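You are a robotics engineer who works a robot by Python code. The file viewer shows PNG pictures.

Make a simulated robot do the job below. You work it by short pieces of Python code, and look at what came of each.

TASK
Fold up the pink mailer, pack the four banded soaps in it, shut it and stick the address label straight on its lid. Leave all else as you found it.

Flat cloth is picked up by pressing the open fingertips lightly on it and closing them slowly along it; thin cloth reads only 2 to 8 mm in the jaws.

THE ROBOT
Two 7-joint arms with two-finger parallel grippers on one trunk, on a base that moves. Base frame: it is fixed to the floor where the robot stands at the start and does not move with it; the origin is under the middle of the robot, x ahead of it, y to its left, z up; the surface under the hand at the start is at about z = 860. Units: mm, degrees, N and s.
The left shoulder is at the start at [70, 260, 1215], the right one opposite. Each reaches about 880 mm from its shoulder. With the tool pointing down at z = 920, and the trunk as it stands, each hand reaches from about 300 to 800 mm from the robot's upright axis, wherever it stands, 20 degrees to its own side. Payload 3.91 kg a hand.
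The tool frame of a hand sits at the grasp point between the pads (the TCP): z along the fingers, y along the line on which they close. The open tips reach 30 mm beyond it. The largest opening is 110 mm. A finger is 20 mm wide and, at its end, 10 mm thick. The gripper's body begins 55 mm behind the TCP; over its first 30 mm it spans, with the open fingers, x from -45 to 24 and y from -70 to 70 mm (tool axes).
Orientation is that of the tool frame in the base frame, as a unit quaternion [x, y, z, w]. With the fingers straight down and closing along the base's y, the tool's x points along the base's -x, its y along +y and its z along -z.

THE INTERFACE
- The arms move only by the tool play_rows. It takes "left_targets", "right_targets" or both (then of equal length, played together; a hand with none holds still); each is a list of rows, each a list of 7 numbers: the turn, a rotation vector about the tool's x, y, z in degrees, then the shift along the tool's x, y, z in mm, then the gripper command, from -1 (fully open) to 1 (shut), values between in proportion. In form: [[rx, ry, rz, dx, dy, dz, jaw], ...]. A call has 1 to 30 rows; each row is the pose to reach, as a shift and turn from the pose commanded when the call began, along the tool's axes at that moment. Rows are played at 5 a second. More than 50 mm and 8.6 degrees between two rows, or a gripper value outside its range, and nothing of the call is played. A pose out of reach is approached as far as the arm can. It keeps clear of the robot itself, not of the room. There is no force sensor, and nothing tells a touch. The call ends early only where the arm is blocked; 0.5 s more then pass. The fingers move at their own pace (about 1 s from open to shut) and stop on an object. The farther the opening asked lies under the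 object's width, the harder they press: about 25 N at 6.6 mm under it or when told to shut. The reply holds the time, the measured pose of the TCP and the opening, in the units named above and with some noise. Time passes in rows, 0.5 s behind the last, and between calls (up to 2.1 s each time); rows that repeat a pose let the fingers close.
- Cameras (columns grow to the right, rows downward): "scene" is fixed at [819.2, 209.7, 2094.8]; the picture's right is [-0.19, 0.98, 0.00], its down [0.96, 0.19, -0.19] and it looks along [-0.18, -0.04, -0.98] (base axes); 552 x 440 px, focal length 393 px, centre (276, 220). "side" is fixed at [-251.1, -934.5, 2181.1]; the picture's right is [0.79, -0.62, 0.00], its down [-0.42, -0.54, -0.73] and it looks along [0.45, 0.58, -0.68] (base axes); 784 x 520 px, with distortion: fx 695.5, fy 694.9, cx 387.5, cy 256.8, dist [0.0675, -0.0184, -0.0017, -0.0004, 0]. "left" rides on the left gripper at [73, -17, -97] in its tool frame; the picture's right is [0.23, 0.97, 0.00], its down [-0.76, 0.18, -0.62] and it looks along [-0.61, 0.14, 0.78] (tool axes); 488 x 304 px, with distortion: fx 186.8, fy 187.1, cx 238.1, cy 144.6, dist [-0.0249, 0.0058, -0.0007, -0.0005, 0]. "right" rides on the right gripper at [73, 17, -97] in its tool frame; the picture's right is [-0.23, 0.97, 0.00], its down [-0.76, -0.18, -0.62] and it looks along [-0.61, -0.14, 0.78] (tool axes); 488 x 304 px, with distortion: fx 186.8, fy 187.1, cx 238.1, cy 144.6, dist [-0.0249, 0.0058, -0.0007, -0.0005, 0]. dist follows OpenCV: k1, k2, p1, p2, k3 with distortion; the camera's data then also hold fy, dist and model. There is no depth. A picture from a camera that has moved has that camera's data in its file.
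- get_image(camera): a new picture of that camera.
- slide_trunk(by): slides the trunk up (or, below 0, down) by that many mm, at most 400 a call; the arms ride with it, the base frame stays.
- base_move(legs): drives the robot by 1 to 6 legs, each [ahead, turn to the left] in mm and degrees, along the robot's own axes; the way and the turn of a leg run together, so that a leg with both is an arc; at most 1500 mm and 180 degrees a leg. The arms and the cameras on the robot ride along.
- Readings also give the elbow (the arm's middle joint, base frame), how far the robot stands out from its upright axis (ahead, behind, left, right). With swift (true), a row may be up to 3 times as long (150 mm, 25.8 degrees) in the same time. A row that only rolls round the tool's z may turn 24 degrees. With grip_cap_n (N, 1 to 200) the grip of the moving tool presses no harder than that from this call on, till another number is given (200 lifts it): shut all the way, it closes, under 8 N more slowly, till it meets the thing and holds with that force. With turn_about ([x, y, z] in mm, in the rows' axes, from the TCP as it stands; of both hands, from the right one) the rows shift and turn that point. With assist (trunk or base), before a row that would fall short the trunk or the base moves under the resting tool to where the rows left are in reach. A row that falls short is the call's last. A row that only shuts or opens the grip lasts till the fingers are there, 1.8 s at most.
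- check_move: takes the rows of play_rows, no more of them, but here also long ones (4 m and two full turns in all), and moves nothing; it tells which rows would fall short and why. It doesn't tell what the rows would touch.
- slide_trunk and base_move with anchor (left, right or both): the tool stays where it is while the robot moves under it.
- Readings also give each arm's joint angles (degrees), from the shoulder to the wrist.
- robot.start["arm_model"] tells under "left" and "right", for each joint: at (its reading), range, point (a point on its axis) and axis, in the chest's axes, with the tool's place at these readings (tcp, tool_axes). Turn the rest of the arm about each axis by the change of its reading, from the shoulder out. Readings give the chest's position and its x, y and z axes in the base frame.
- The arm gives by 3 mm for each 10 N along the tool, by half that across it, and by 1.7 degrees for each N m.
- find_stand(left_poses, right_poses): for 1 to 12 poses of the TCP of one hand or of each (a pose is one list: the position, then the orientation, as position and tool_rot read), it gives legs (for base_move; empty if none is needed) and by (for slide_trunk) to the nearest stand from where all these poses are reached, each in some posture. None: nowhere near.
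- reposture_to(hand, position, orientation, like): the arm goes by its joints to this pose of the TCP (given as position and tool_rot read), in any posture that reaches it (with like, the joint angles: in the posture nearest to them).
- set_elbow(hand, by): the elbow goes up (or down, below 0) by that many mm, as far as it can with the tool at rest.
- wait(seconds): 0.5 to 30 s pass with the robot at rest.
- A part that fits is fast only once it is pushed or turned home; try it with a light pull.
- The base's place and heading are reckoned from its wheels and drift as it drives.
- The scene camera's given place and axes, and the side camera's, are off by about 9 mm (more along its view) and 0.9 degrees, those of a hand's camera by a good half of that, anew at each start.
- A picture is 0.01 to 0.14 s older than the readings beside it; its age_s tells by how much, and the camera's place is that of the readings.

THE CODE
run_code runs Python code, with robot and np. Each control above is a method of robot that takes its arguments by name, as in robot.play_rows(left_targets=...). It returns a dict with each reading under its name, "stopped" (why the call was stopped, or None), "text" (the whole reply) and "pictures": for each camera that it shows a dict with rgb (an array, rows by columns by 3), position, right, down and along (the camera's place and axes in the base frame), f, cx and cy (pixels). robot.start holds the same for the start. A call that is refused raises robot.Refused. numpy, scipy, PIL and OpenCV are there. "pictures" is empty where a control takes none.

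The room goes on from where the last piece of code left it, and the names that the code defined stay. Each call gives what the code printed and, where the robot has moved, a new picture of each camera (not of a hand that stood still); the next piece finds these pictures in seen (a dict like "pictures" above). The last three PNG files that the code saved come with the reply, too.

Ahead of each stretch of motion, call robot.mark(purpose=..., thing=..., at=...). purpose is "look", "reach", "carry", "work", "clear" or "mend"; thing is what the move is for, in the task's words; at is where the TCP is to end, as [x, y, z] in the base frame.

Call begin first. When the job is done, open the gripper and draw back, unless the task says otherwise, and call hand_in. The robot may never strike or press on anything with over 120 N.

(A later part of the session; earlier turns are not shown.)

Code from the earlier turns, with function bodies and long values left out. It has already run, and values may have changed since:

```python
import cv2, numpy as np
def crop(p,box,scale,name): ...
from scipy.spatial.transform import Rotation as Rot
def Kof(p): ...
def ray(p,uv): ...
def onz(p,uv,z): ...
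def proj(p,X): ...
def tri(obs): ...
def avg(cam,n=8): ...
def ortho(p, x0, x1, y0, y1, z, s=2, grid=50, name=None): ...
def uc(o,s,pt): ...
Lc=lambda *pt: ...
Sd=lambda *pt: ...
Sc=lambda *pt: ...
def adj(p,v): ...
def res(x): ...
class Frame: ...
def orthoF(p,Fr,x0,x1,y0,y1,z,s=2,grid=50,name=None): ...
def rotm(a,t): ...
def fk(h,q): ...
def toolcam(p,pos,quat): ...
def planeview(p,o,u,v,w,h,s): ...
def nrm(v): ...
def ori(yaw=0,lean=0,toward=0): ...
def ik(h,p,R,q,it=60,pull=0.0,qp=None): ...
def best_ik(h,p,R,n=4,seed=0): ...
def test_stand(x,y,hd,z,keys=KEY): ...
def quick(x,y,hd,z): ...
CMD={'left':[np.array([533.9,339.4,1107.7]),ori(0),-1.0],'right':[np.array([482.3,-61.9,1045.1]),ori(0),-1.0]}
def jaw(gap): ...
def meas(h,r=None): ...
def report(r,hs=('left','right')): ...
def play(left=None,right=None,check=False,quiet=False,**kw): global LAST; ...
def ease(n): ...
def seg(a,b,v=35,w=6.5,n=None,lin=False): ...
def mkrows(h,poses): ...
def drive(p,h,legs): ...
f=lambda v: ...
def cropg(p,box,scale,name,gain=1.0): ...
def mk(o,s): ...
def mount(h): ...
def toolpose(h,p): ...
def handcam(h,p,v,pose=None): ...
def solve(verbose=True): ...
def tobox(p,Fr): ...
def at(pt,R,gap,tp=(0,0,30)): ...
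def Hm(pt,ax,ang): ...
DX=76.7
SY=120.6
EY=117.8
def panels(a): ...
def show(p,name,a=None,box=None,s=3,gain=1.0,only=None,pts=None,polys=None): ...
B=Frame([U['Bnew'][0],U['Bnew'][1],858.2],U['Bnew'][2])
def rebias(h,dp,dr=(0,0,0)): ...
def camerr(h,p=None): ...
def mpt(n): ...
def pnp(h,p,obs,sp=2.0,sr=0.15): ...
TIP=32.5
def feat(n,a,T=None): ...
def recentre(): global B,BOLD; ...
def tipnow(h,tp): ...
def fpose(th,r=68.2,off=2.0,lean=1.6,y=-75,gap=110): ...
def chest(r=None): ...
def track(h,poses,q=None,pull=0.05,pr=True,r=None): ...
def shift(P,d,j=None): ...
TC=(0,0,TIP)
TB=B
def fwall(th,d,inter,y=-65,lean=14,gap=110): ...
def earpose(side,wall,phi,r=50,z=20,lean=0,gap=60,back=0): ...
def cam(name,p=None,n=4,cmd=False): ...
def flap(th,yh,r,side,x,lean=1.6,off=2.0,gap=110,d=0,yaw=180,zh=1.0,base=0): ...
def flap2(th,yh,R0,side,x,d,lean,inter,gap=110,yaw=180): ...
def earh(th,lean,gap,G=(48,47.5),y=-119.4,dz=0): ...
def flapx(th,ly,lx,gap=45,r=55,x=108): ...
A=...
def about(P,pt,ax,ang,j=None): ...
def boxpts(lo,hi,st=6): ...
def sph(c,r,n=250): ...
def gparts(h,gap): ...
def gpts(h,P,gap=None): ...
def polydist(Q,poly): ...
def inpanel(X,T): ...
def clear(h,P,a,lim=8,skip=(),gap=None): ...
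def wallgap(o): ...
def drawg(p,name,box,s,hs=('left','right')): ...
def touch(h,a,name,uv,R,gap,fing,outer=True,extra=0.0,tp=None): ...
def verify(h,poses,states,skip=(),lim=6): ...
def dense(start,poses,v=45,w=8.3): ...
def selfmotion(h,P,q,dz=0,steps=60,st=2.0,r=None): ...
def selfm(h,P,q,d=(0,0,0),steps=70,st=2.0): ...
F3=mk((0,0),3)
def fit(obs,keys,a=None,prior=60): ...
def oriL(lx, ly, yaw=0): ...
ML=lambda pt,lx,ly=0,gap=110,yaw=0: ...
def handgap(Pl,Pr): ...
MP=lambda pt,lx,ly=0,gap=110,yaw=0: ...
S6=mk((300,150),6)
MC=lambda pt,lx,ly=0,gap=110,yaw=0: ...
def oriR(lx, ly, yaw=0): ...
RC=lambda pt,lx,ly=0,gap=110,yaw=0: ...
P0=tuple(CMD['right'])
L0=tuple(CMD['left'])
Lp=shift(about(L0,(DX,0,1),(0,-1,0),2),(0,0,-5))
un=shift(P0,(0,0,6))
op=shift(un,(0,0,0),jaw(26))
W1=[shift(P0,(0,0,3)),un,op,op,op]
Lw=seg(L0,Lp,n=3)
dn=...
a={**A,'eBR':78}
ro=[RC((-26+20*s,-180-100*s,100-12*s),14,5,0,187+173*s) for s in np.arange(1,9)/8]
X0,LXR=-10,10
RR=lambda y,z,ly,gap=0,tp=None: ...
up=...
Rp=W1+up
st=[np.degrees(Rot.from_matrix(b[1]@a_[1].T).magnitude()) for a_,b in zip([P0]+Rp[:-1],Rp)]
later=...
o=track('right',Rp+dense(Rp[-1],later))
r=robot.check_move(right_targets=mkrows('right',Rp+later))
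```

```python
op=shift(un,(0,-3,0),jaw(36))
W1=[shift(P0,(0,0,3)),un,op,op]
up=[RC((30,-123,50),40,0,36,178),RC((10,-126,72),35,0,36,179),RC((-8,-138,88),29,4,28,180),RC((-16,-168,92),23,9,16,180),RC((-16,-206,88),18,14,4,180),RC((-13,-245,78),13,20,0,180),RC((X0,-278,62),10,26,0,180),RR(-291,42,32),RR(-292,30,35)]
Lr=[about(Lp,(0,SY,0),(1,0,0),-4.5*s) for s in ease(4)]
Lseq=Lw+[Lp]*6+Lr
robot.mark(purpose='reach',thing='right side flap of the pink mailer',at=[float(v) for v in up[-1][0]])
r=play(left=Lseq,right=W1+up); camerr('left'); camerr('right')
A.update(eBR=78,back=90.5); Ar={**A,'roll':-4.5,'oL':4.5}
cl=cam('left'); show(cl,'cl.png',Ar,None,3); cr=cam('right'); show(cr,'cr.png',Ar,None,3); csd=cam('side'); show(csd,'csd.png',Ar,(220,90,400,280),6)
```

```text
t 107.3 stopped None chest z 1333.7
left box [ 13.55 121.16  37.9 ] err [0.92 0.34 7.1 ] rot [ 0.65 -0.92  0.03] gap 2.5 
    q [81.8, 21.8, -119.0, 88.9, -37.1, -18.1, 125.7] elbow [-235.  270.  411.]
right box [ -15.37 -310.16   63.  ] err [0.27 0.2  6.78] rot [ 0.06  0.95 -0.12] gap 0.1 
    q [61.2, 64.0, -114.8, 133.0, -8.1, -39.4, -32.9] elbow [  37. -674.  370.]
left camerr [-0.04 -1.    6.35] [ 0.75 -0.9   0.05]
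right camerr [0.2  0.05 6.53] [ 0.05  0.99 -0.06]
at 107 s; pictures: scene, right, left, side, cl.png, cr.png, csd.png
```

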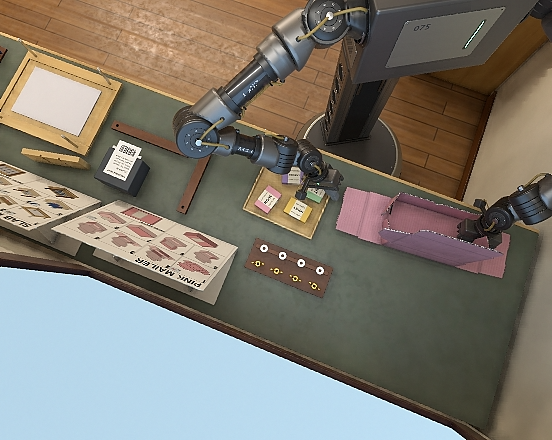

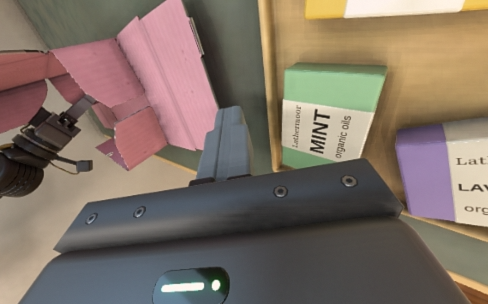

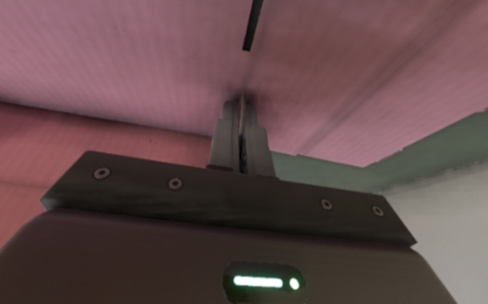

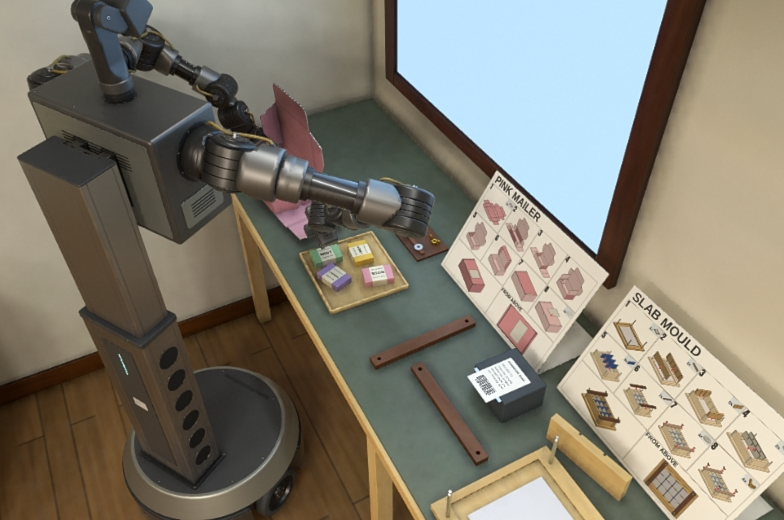

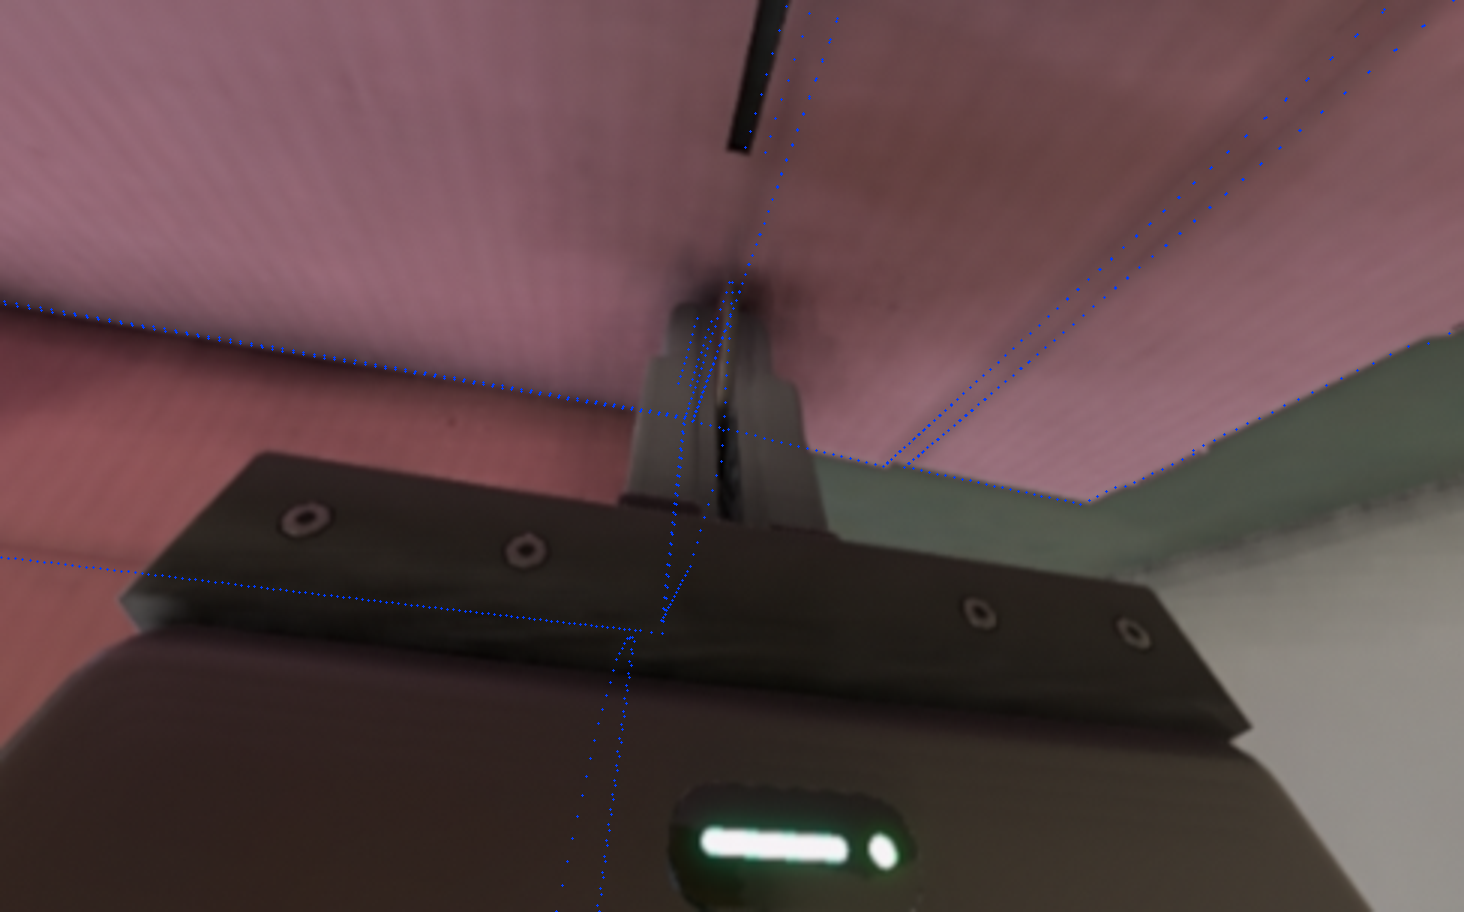

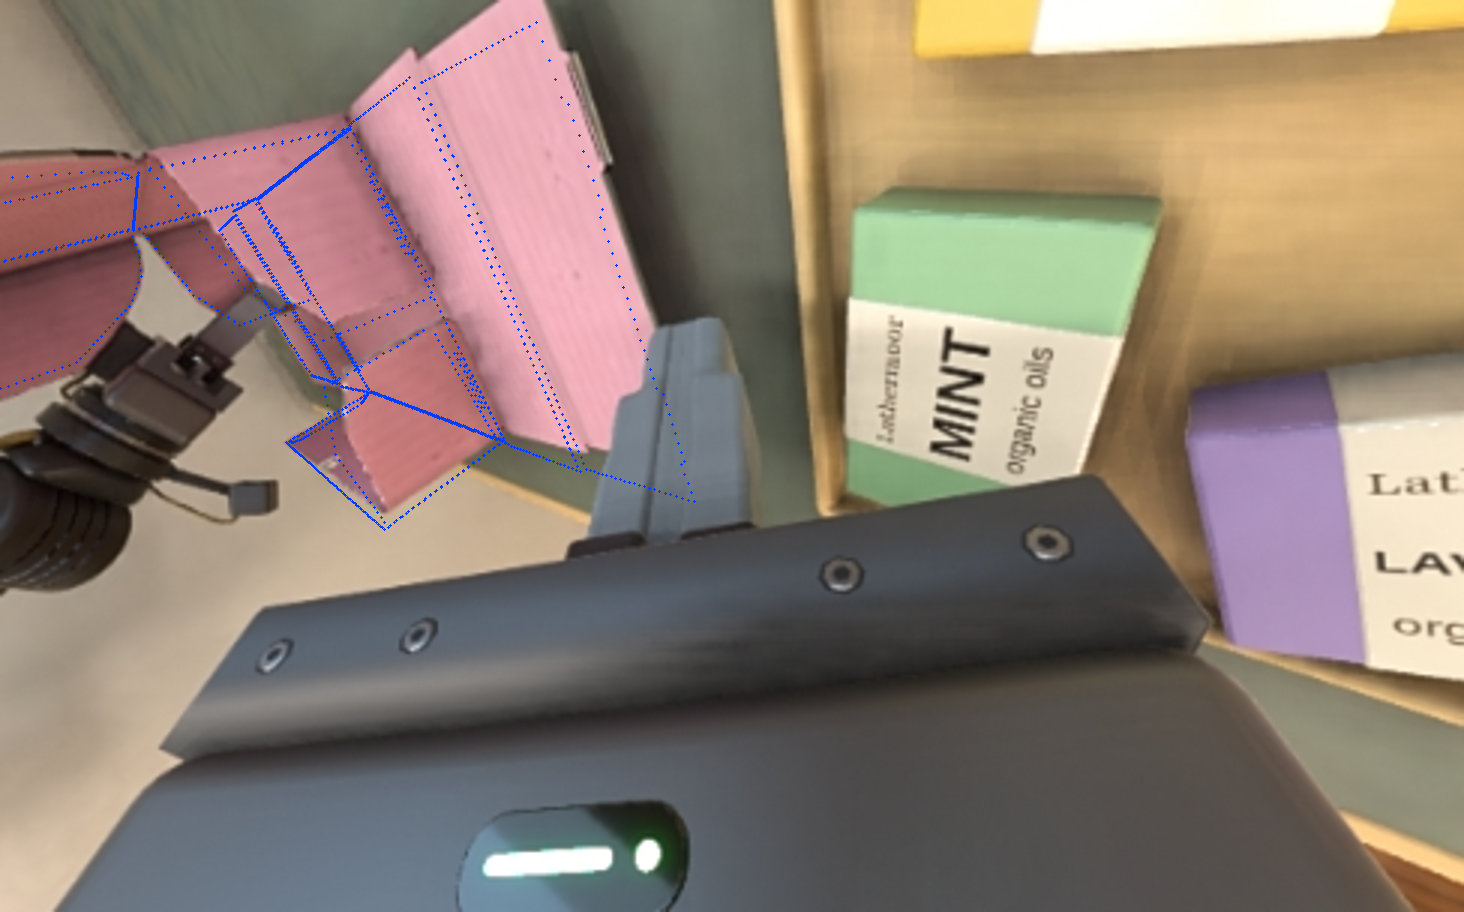

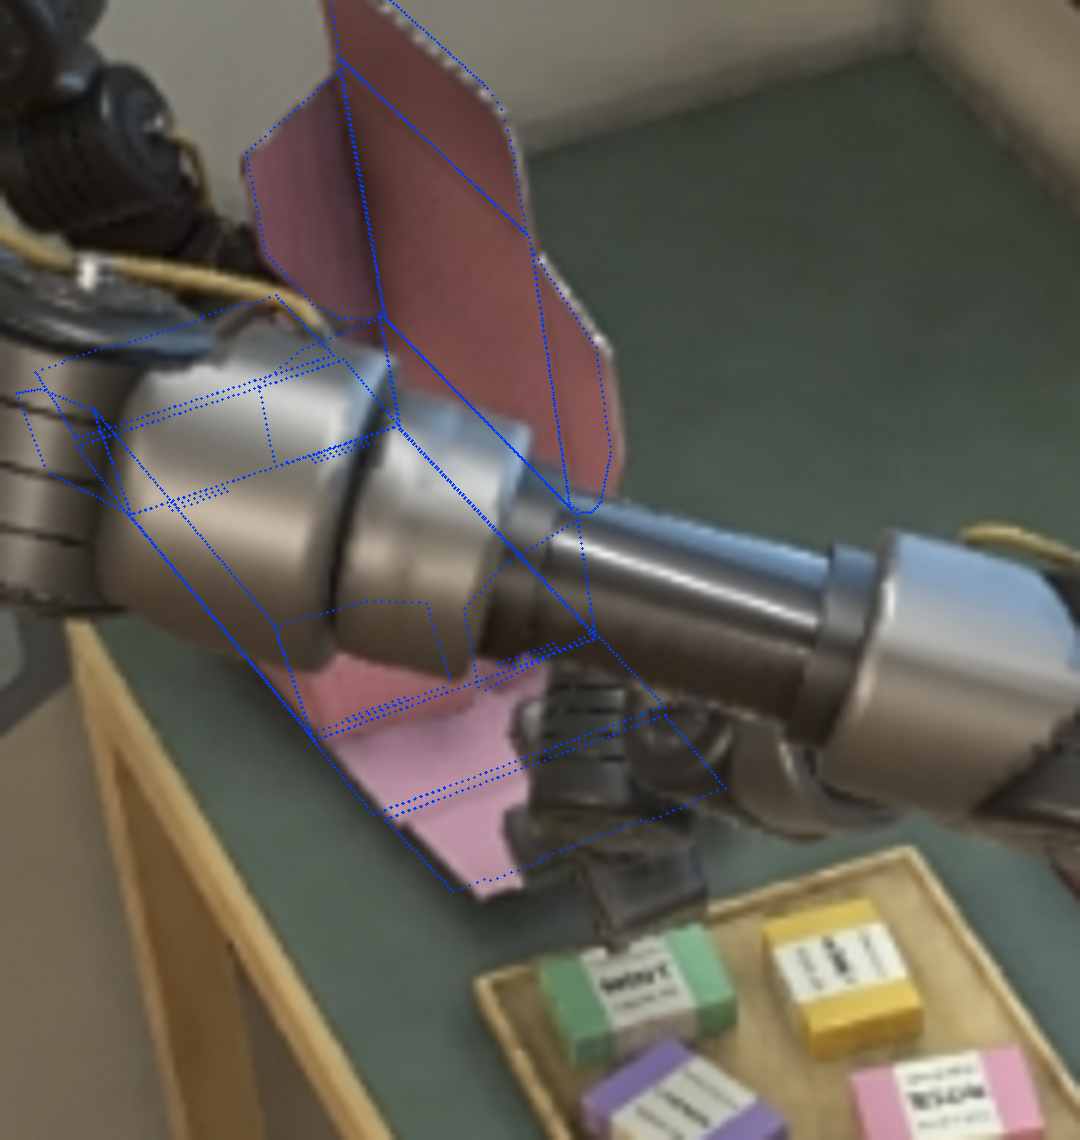

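```python
rebias('right',(0.2,0.1,6.6),(0.05,0.97,-0.08))
csc=cam('scene'); show(csc,'csc.png',Ar,(300,150,552,320),6); show(cr,'cr.png',None,(20,0,250,190),6)
SOAPV=[(dict(cr),B)]
```

```text
at 107 s; pictures: csc.png, cr.png
```

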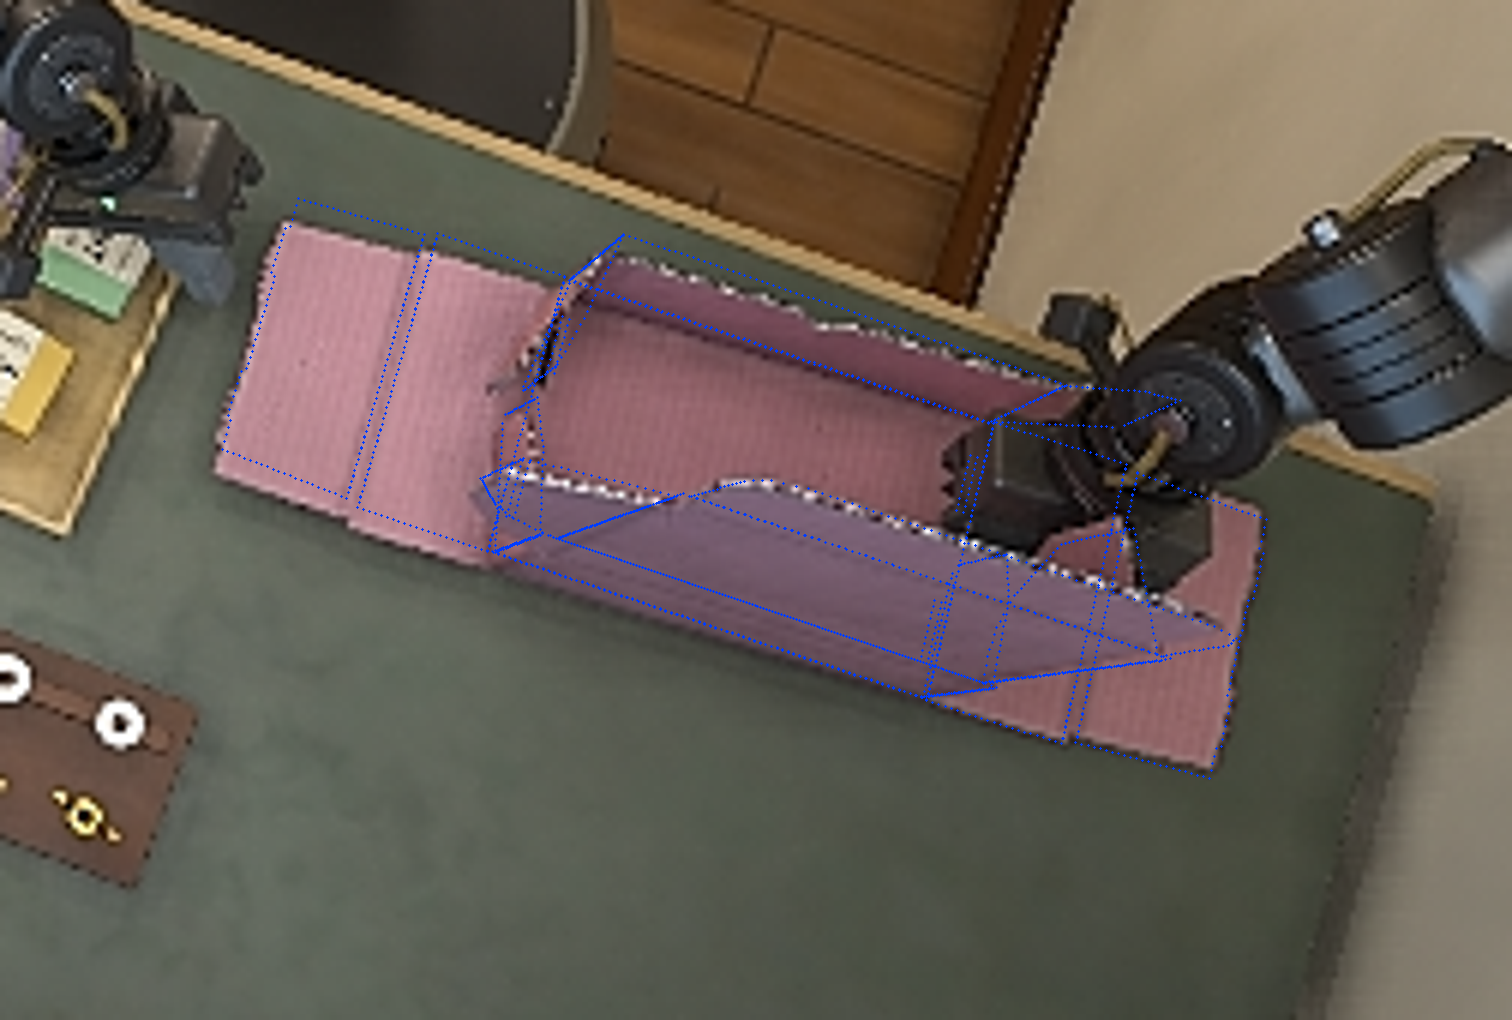

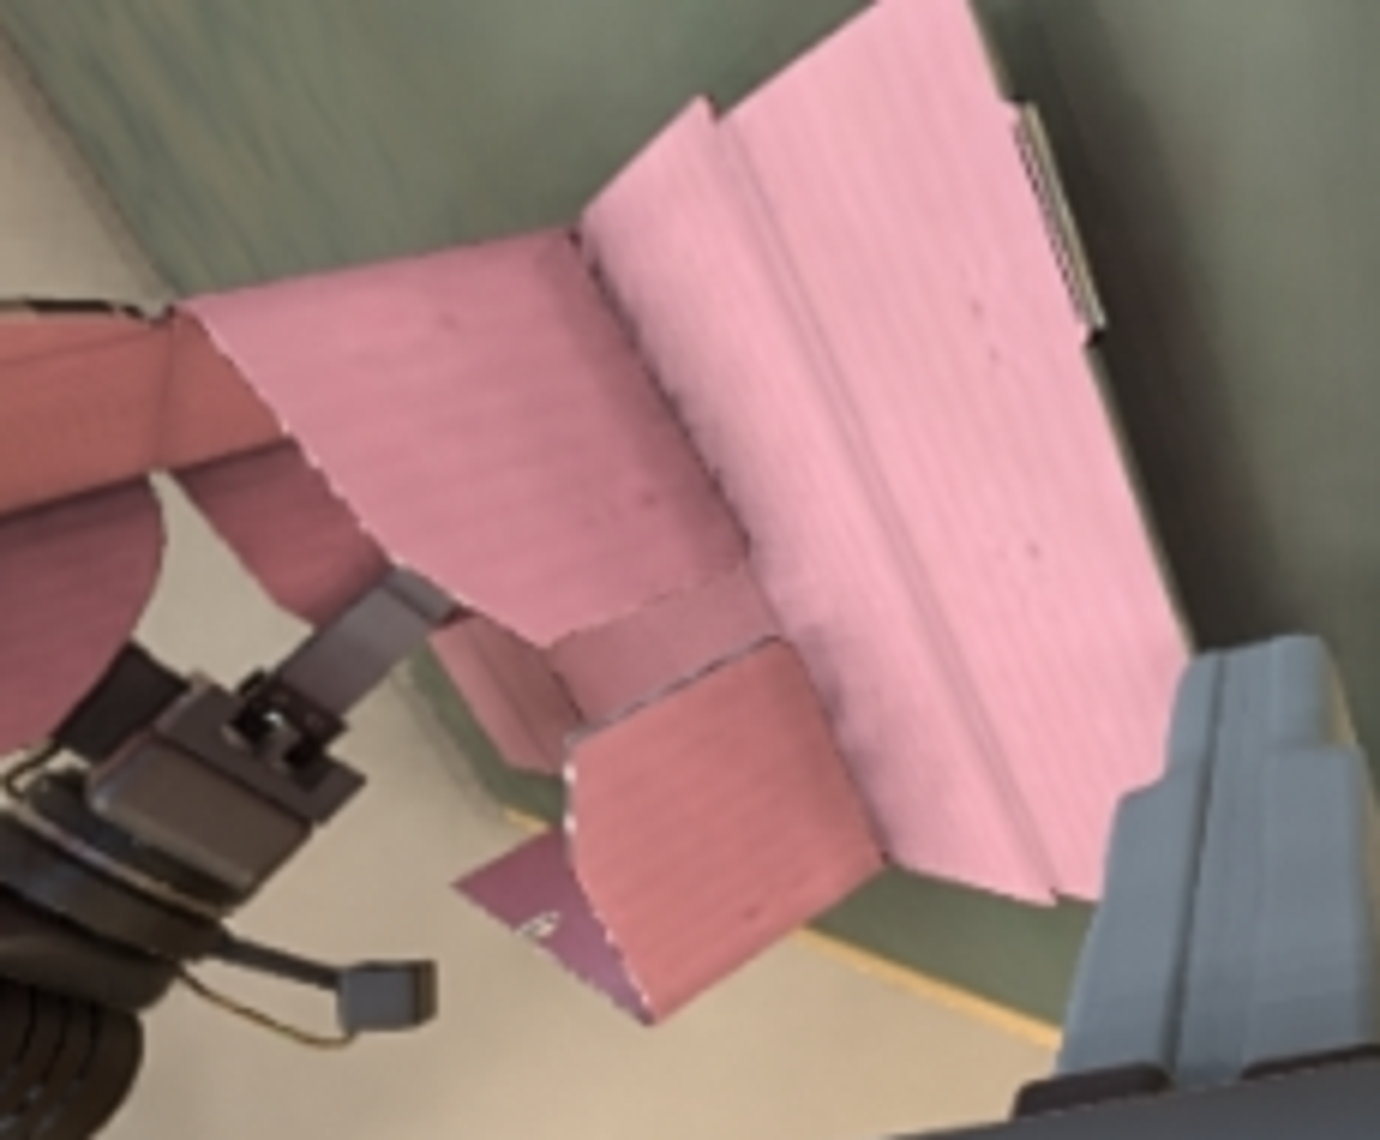

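```python
Z6=mk((20,0),6)
obs=[(cr,{('oR',77.3,-191.8):Z6(703,96),('oR',-77.3,-191.8):Z6(1057,905),('oR',77.3,-SY):Z6(582,215),('oR',-77.3,-SY):Z6(893,862),('eBR',145,-EY):Z6(185,305),('eBR',129.4,-190):Z6(543,647),('eBR',81,-189):Z6(748,557),
  ('eFR',-129.4,-190):Z6(570,740),('eFR',-81,-189):Z6(778,638),('front',-147,-EY):Z6(650,1025),('iR',55,-267.8):Z6(1003,103),('iR',26,-267.8):Z6(1083,340)}),
 (csc,{('iR',70.8,-267.8):S6(215,472),('iR',-70.8,-267.8):S6(285,222),('iL',70.8,267.8):S6(1211,768),('iL',-70.8,267.8):S6(1262,515)}),
 (cl,{('iL',70.8,267.8):F3(1088,503),('base',-25,114.2):F3(740,151)})]
A2=fit(obs,['x','y','yaw','roll','oR','back','front','eBR','eFR','oL'],Ar,prior=[60,60,60,60,2,5,5,20,20,1])
show(cr,'cr.png',A2,(20,0,250,190),6); print(feat(('iR',-10,-267.8),A2)); tipnow('right',np.array(TC))
```

```text
{'x': 3.5, 'y': -1.6, 'yaw': 1.4, 'roll': -3.6, 'oR': 0.4, 'back': 92.1, 'front': 85.5, 'eBR': 83.6, 'eFR': 69.8, 'oL': 4.1} res [-0.7 -0.2 -1.  -0.  -0.5 -0.5  1.2 -0.1  0.5 -0.1 -0.6  0.4  0.4 -0.4 -0.5  0.4  0.6 -0.7 -0.   0.1  0.2 -1.1  0.7  1.1 -0.1 -0.6 -0.  -1.   0.1  0.7 -0.1
 -0.5 -0.3  0.2  0.8 -0.4]
[  -0.   -268.64   27.17]
tip [ -10.13 -291.78   36.71] [ -10.24 -291.93   36.45]
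at 107 s; pictures: cr.png
```

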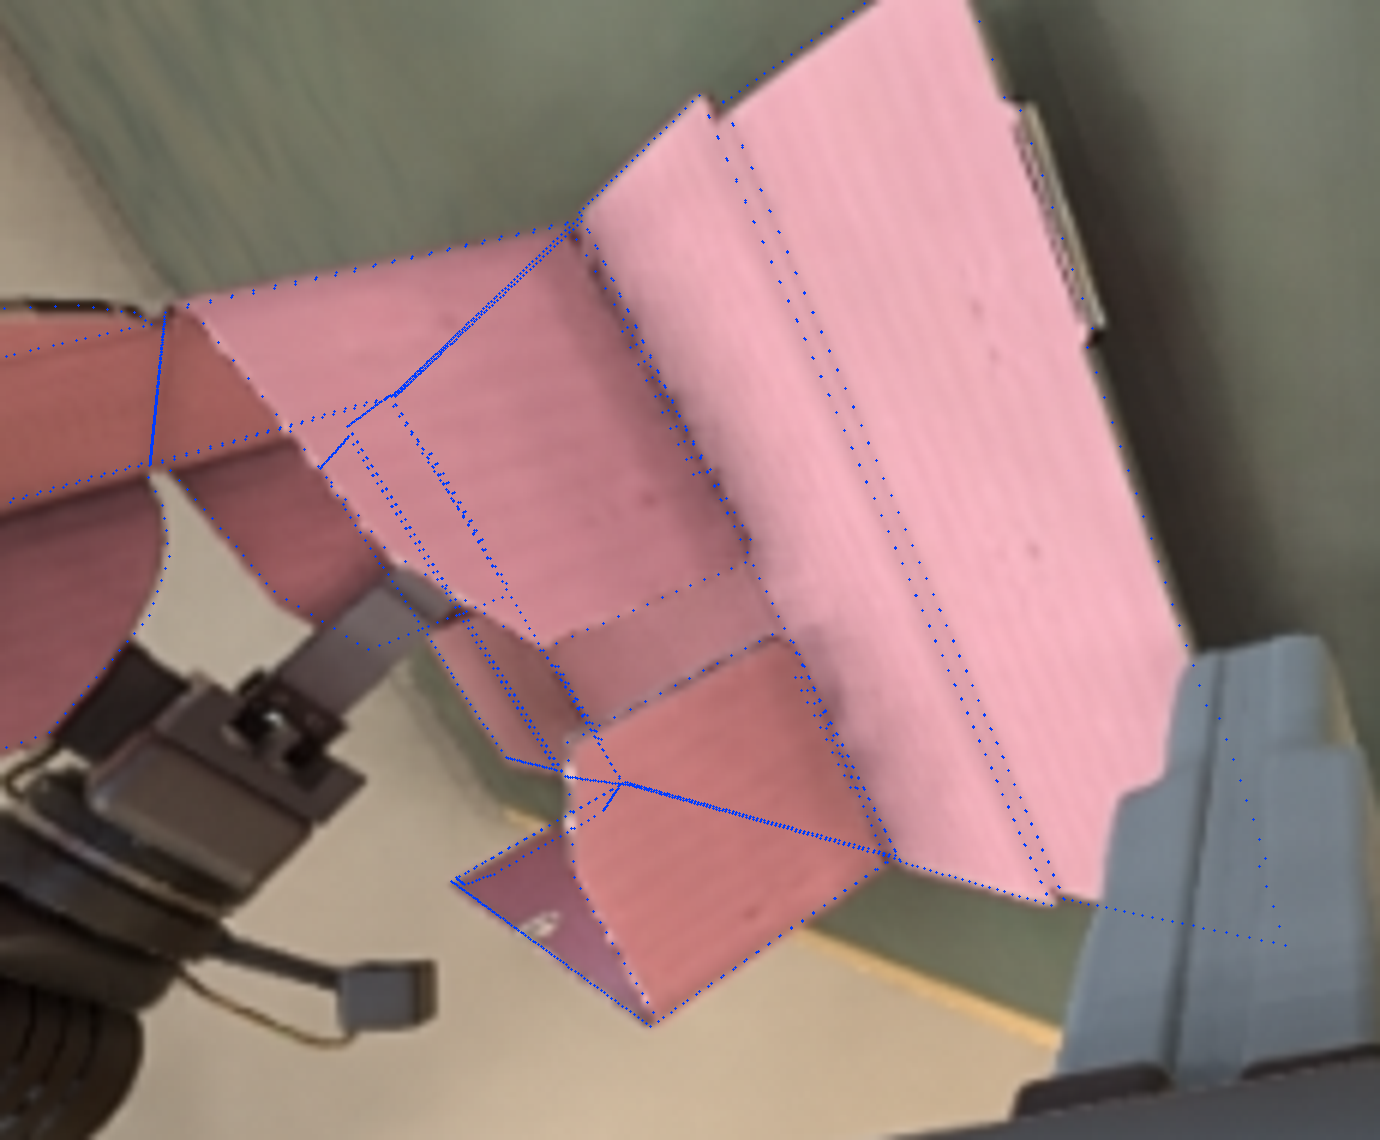

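```python
A.update({k:A2[k] for k in('x','y','yaw','back','front','eBR','eFR')}); recentre()
XC=-18
UP=lambda g:(-10,-g/2-9,TIP); UI=lambda g:(-10,-g/2,TIP); LI=lambda g:(-10,g/2,TIP)
RU=lambda y,z,ly,gap=0: at((XC,y,z),oriR(LXR,ly,180),gap,UP(gap))
print(B.l(CMD['right'][0]+CMD['right'][1]@UP(0)), feat(('iR',-10,-267.8),{**A2,'x':0,'y':0,'yaw':0}))
S2=[RU(-279,24,35),RU(-272,16,35),RU(-261,14.5,35),RU(-257,18,37),RU(-252,28,39),RU(-244,44,42),RU(-233,58,45),RU(-221,68,47)]
for P in S2:
    g=gpts('right',P); print({k:np.round(X[X[:,2].argmin()]).astype(int).tolist() for k,X in g.items() if k in('f+','body','motor','cam')})
Lc_=tuple(CMD['left']); Lb=[Lc_]*3+[about(Lp,B.l(Lp[0])*0+np.array([0,SY,0]),(1,0,0),0)]*0+seg(Lc_,Lp,n=4)
robot.mark(purpose='work',thing='right side flap of the pink mailer',at=[float(v) for v in S2[-1][0]])
r=play(left=Lb,right=S2); camerr('left'); camerr('right')
Ar={**A,'oR':18,'iR':42}
cr=cam('right'); show(cr,'cr.png',Ar,None,3); csc=cam('scene'); show(csc,'csc.png',Ar,(300,150,552,320),6); csd=cam('side'); show(csd,'csd.png',Ar,(220,90,400,280),6)
```

```text
[ -30.34 -281.22   40.44] [ -10.   -266.85   27.17]
{'body': [-47, -382, 56], 'motor': [-68, -355, 72], 'cam': [47, -395, 106], 'f+': [-18, -294, 14]}
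{'body': [-47, -375, 48], 'motor': [-68, -348, 64], 'cam': [47, -388, 98], 'f+': [-18, -287, 6]}
{'body': [-47, -364, 46], 'motor': [-68, -337, 62], 'cam': [47, -377, 96], 'f+': [-18, -276, 4]}
{'body': [-47, -361, 46], 'motor': [-68, -335, 63], 'cam': [47, -376, 95], 'f+': [-18, -271, 7]}
{'body': [-47, -357, 52], 'motor': [-68, -331, 71], 'cam': [47, -373, 101], 'f+': [-18, -266, 17]}
{'body': [-47, -350, 63], 'motor': [-68, -326, 82], 'cam': [47, -369, 111], 'f+': [-18, -257, 32]}
{'body': [-47, -340, 71], 'motor': [-68, -316, 92], 'cam': [47, -361, 118], 'f+': [-18, -246, 45]}
{'body': [-47, -328, 78], 'motor': [-68, -306, 99], 'cam': [47, -351, 124], 'f+': [-18, -233, 55]}
t 109.4 stopped None chest z 1332.3
left box [ 14.86 120.9   36.5 ] err [2.87 1.13 5.77] rot [ 0.06 -0.19  0.06] gap 2.5 
    q [82.4, 19.7, -119.4, 89.2, -40.4, -21.1, 127.8] elbow [-224.  268.  413.]
right box [ -12.62 -252.59   81.6 ] err [ 1.18 -0.77 -2.83] rot [-0.18 -0.02  0.06] gap 0.1 
    q [56.6, 60.9, -109.6, 129.7, 2.0, -32.4, -39.3] elbow [  20. -661.  353.]
left camerr [2.96 0.58 5.86] [ 0.11 -0.37  0.18]
right camerr [-0.95 -1.51 -1.78] [-0.06  0.05  0.24]
at 109 s; pictures: scene, right, left, side, cr.png, csc.png, csd.png
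```

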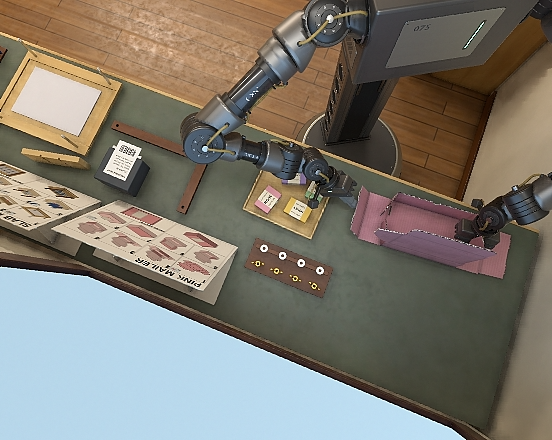

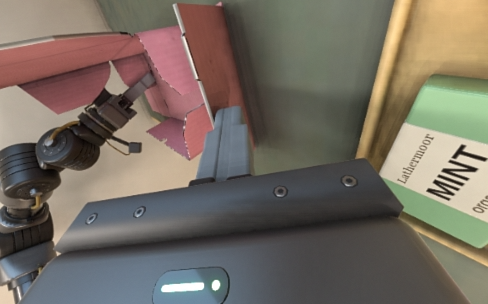

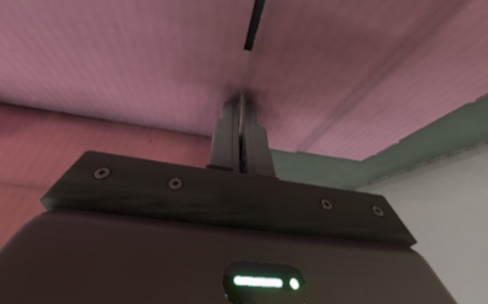

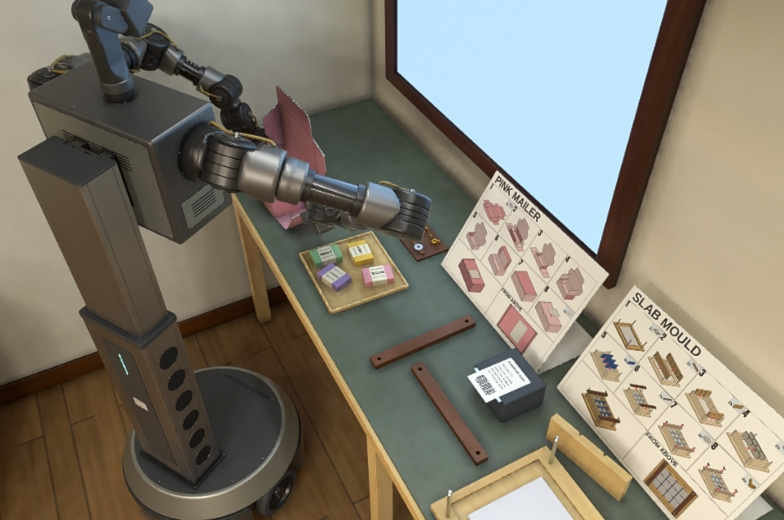

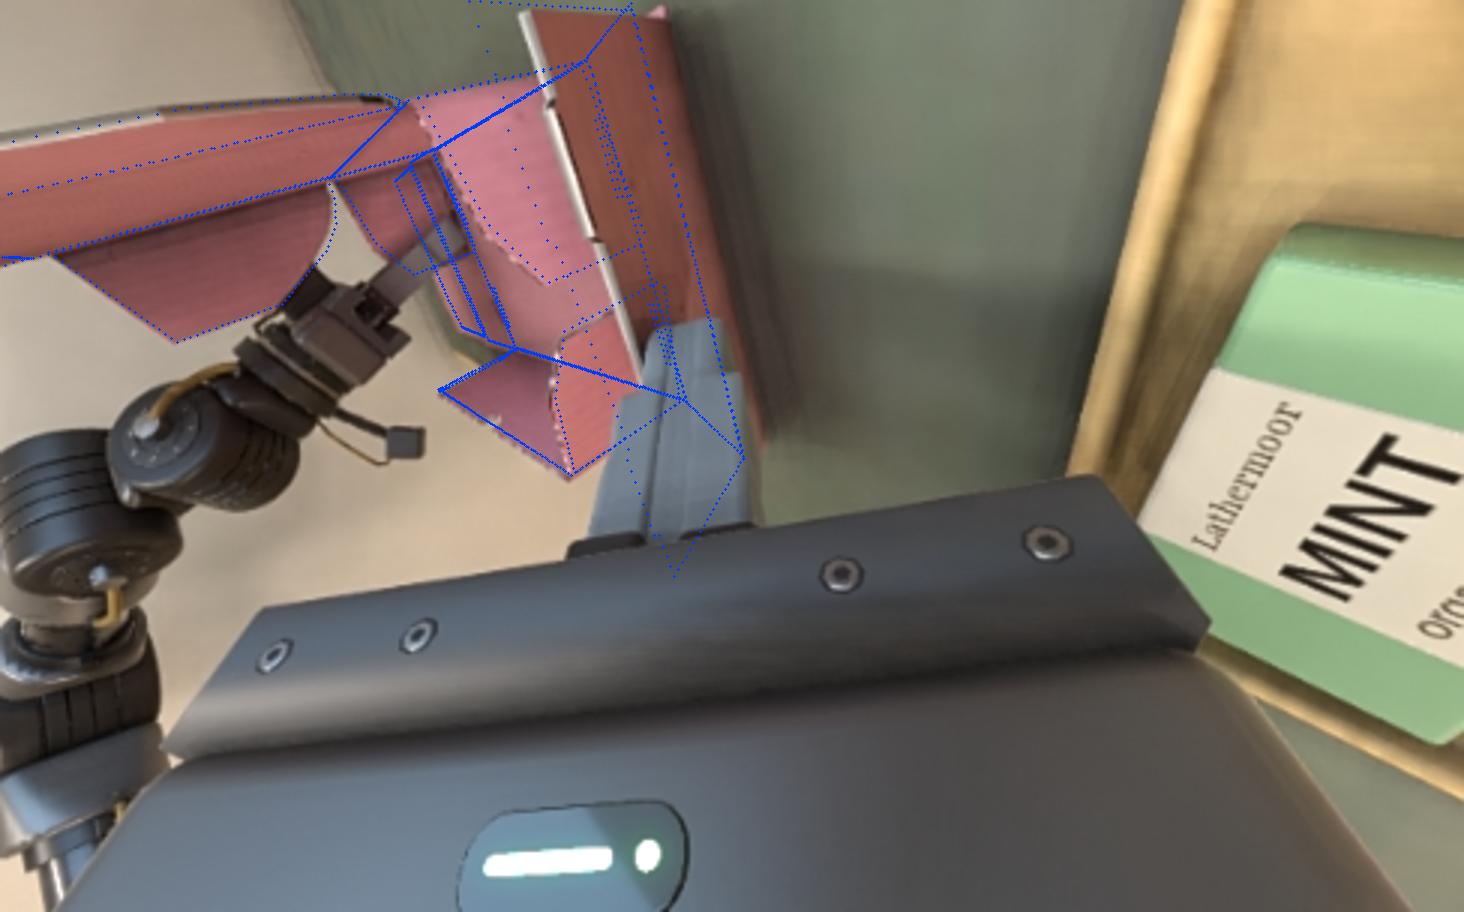

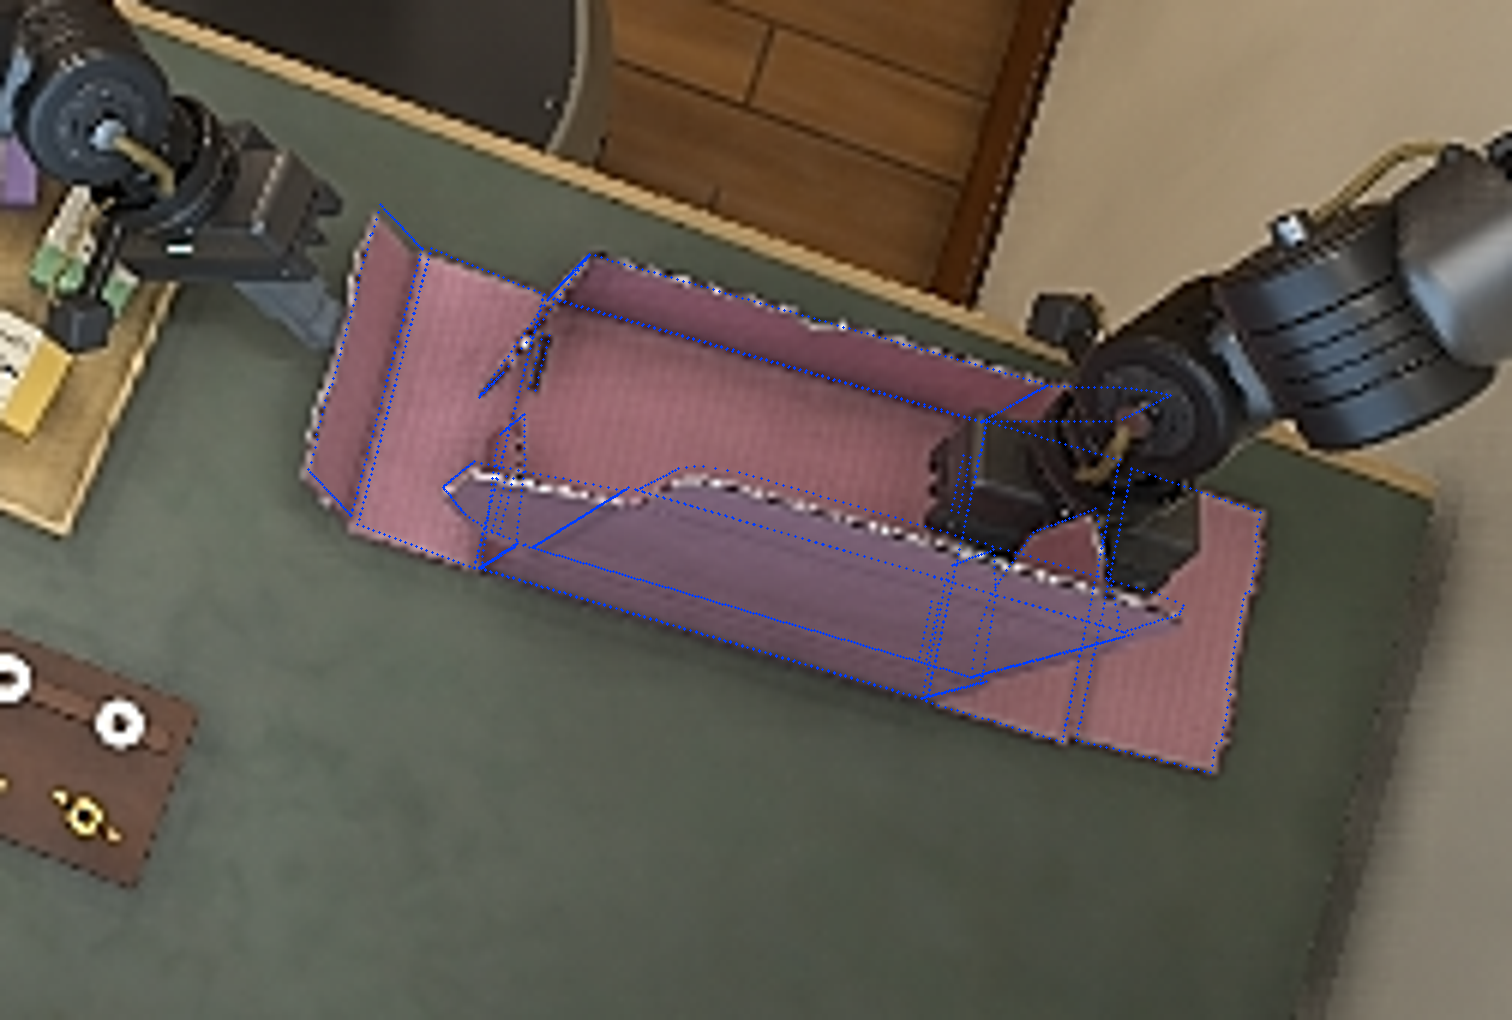

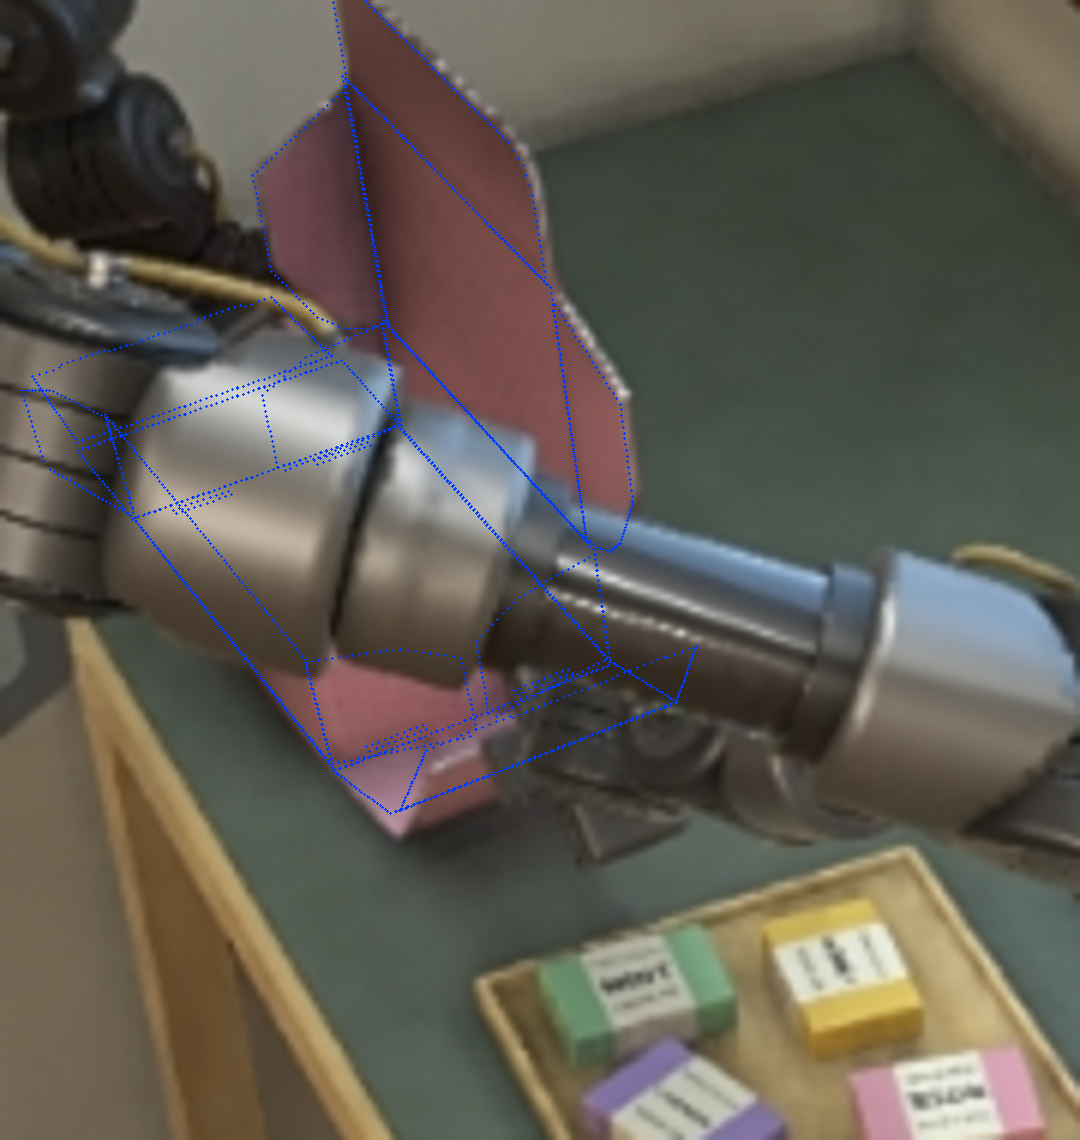

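```python
show(cr,'cr.png',None,(130,0,290,170),7); show(csd,'csd.png',None,(260,190,340,245),14)
```

```text
at 109 s; pictures: cr.png, csd.png
```

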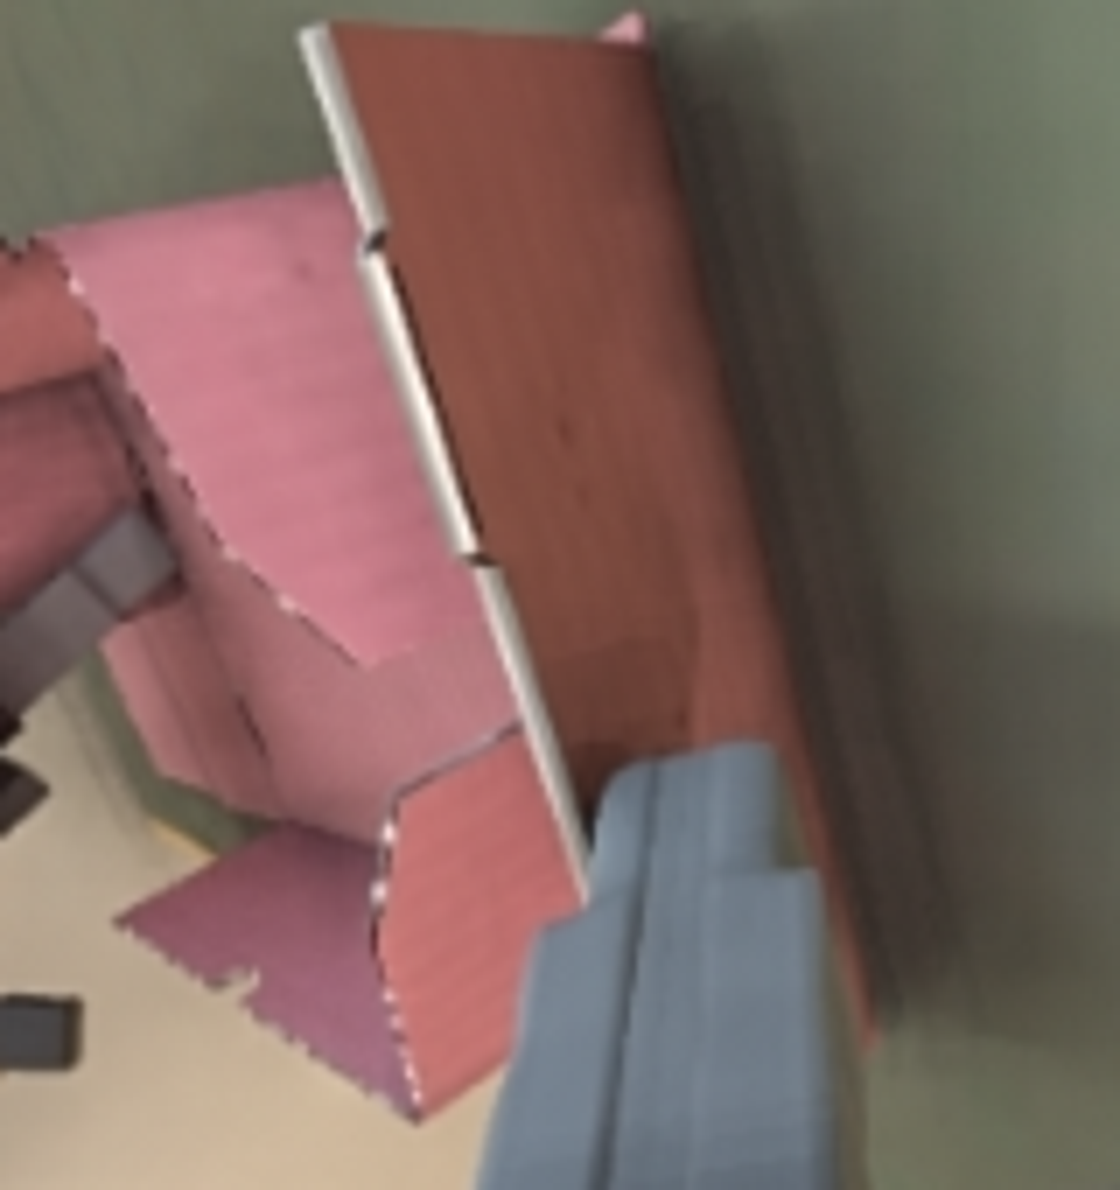

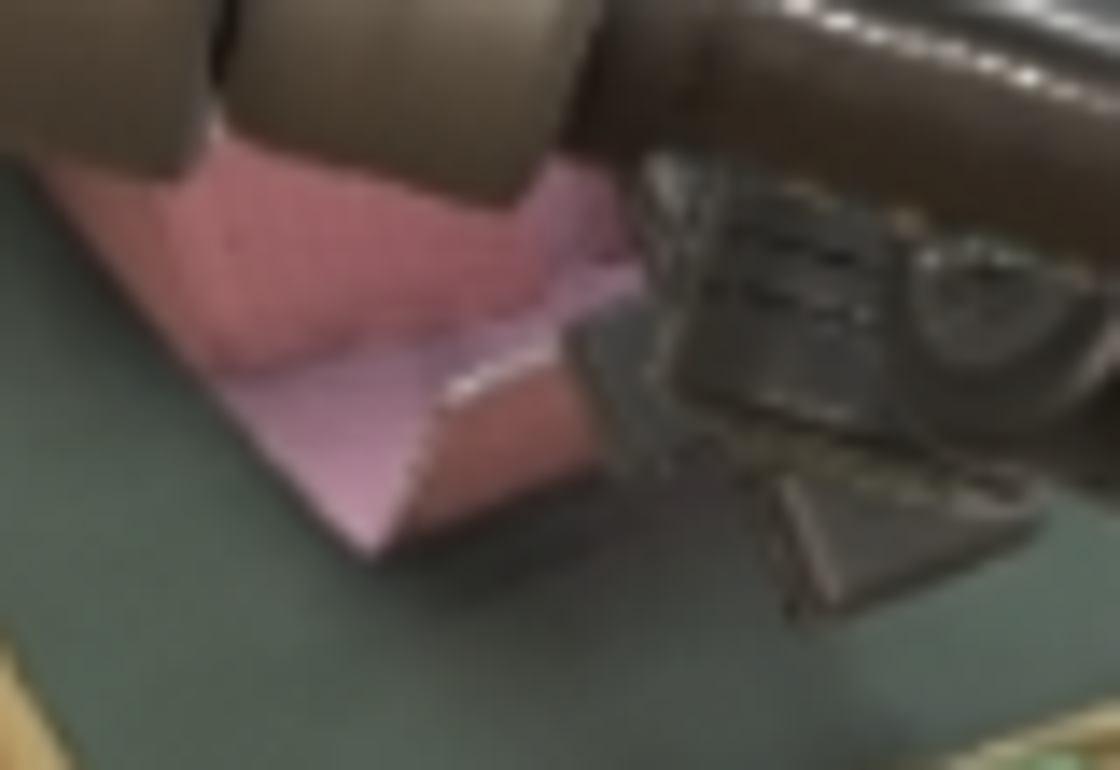

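```python
Z7=mk((130,0),7); D14=mk((260,190),14)
obs=[(cr,{('oR',77.3,-191.8):Z7(638,12),('iR',70.8,-267.8):Z7(300,35),('iR',55,-267.8):Z7(360,240),('iR',26,-267.8):Z7(472,565),('eBR',145,-EY):Z7(42,235),('eBR',129.4,-190):Z7(365,665),('eFR',-129.4,-190):Z7(395,803),('front',-147,-EY):Z7(417,1120),('front',-147,EY):Z7(113,922)}),
 (csd,{('oR',-77.3,-191.8):D14(372,556),('iR',-70.8,-267.8):D14(440,400),('oR',-77.3,-SY):D14(205,375)}),
 (csc,{('iR',70.8,-267.8):S6(303,475),('iR',-70.8,-267.8):S6(380,210),('oR',77.3,-191.8):S6(350,530),('iL',70.8,267.8):S6(1215,770),('iL',-70.8,267.8):S6(1263,513)})]
A2=fit(obs,['x','y','yaw','roll','oR','iR','sR','back','front','eBR','eFR'],{**A,'oR':6,'iR':55,'sR':27,'roll':-0.3},prior=[60,60,60,60,20,20,10,5,5,20,20])
show(cr,'cr.png',A2,(130,0,290,170),7,only=('oR','sR','iR','eBR','eFR','front'))
T=panels(A2)[0]['iR']; print(inpanel(B.l(CMD['right'][0]+CMD['right'][1]@UP(0))[None],T))
```

```text
{'x': -2.0, 'y': 2.2, 'yaw': 0.0, 'roll': -0.6, 'oR': 6.1, 'iR': 56.7, 'sR': 26.6, 'back': 90.7, 'front': 84.4, 'eBR': 76.0, 'eFR': 67.8} res [ 0.5  0.3 -0.5 -1.   0.7 -0.3 -0.   0.1  0.5  0.1 -0.2 -0.2 -0.   0.  -0.6  0.5  0.5 -0.8 -1.5 -0.8 -1.  -1.  -0.   0.9  1.3 -0.7  0.3 -0.4  0.4 -1.  -0.2
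 -0.1  0.  -0.5]
[[ -16.18 -257.24    1.06]]
at 109 s; pictures: cr.png
```

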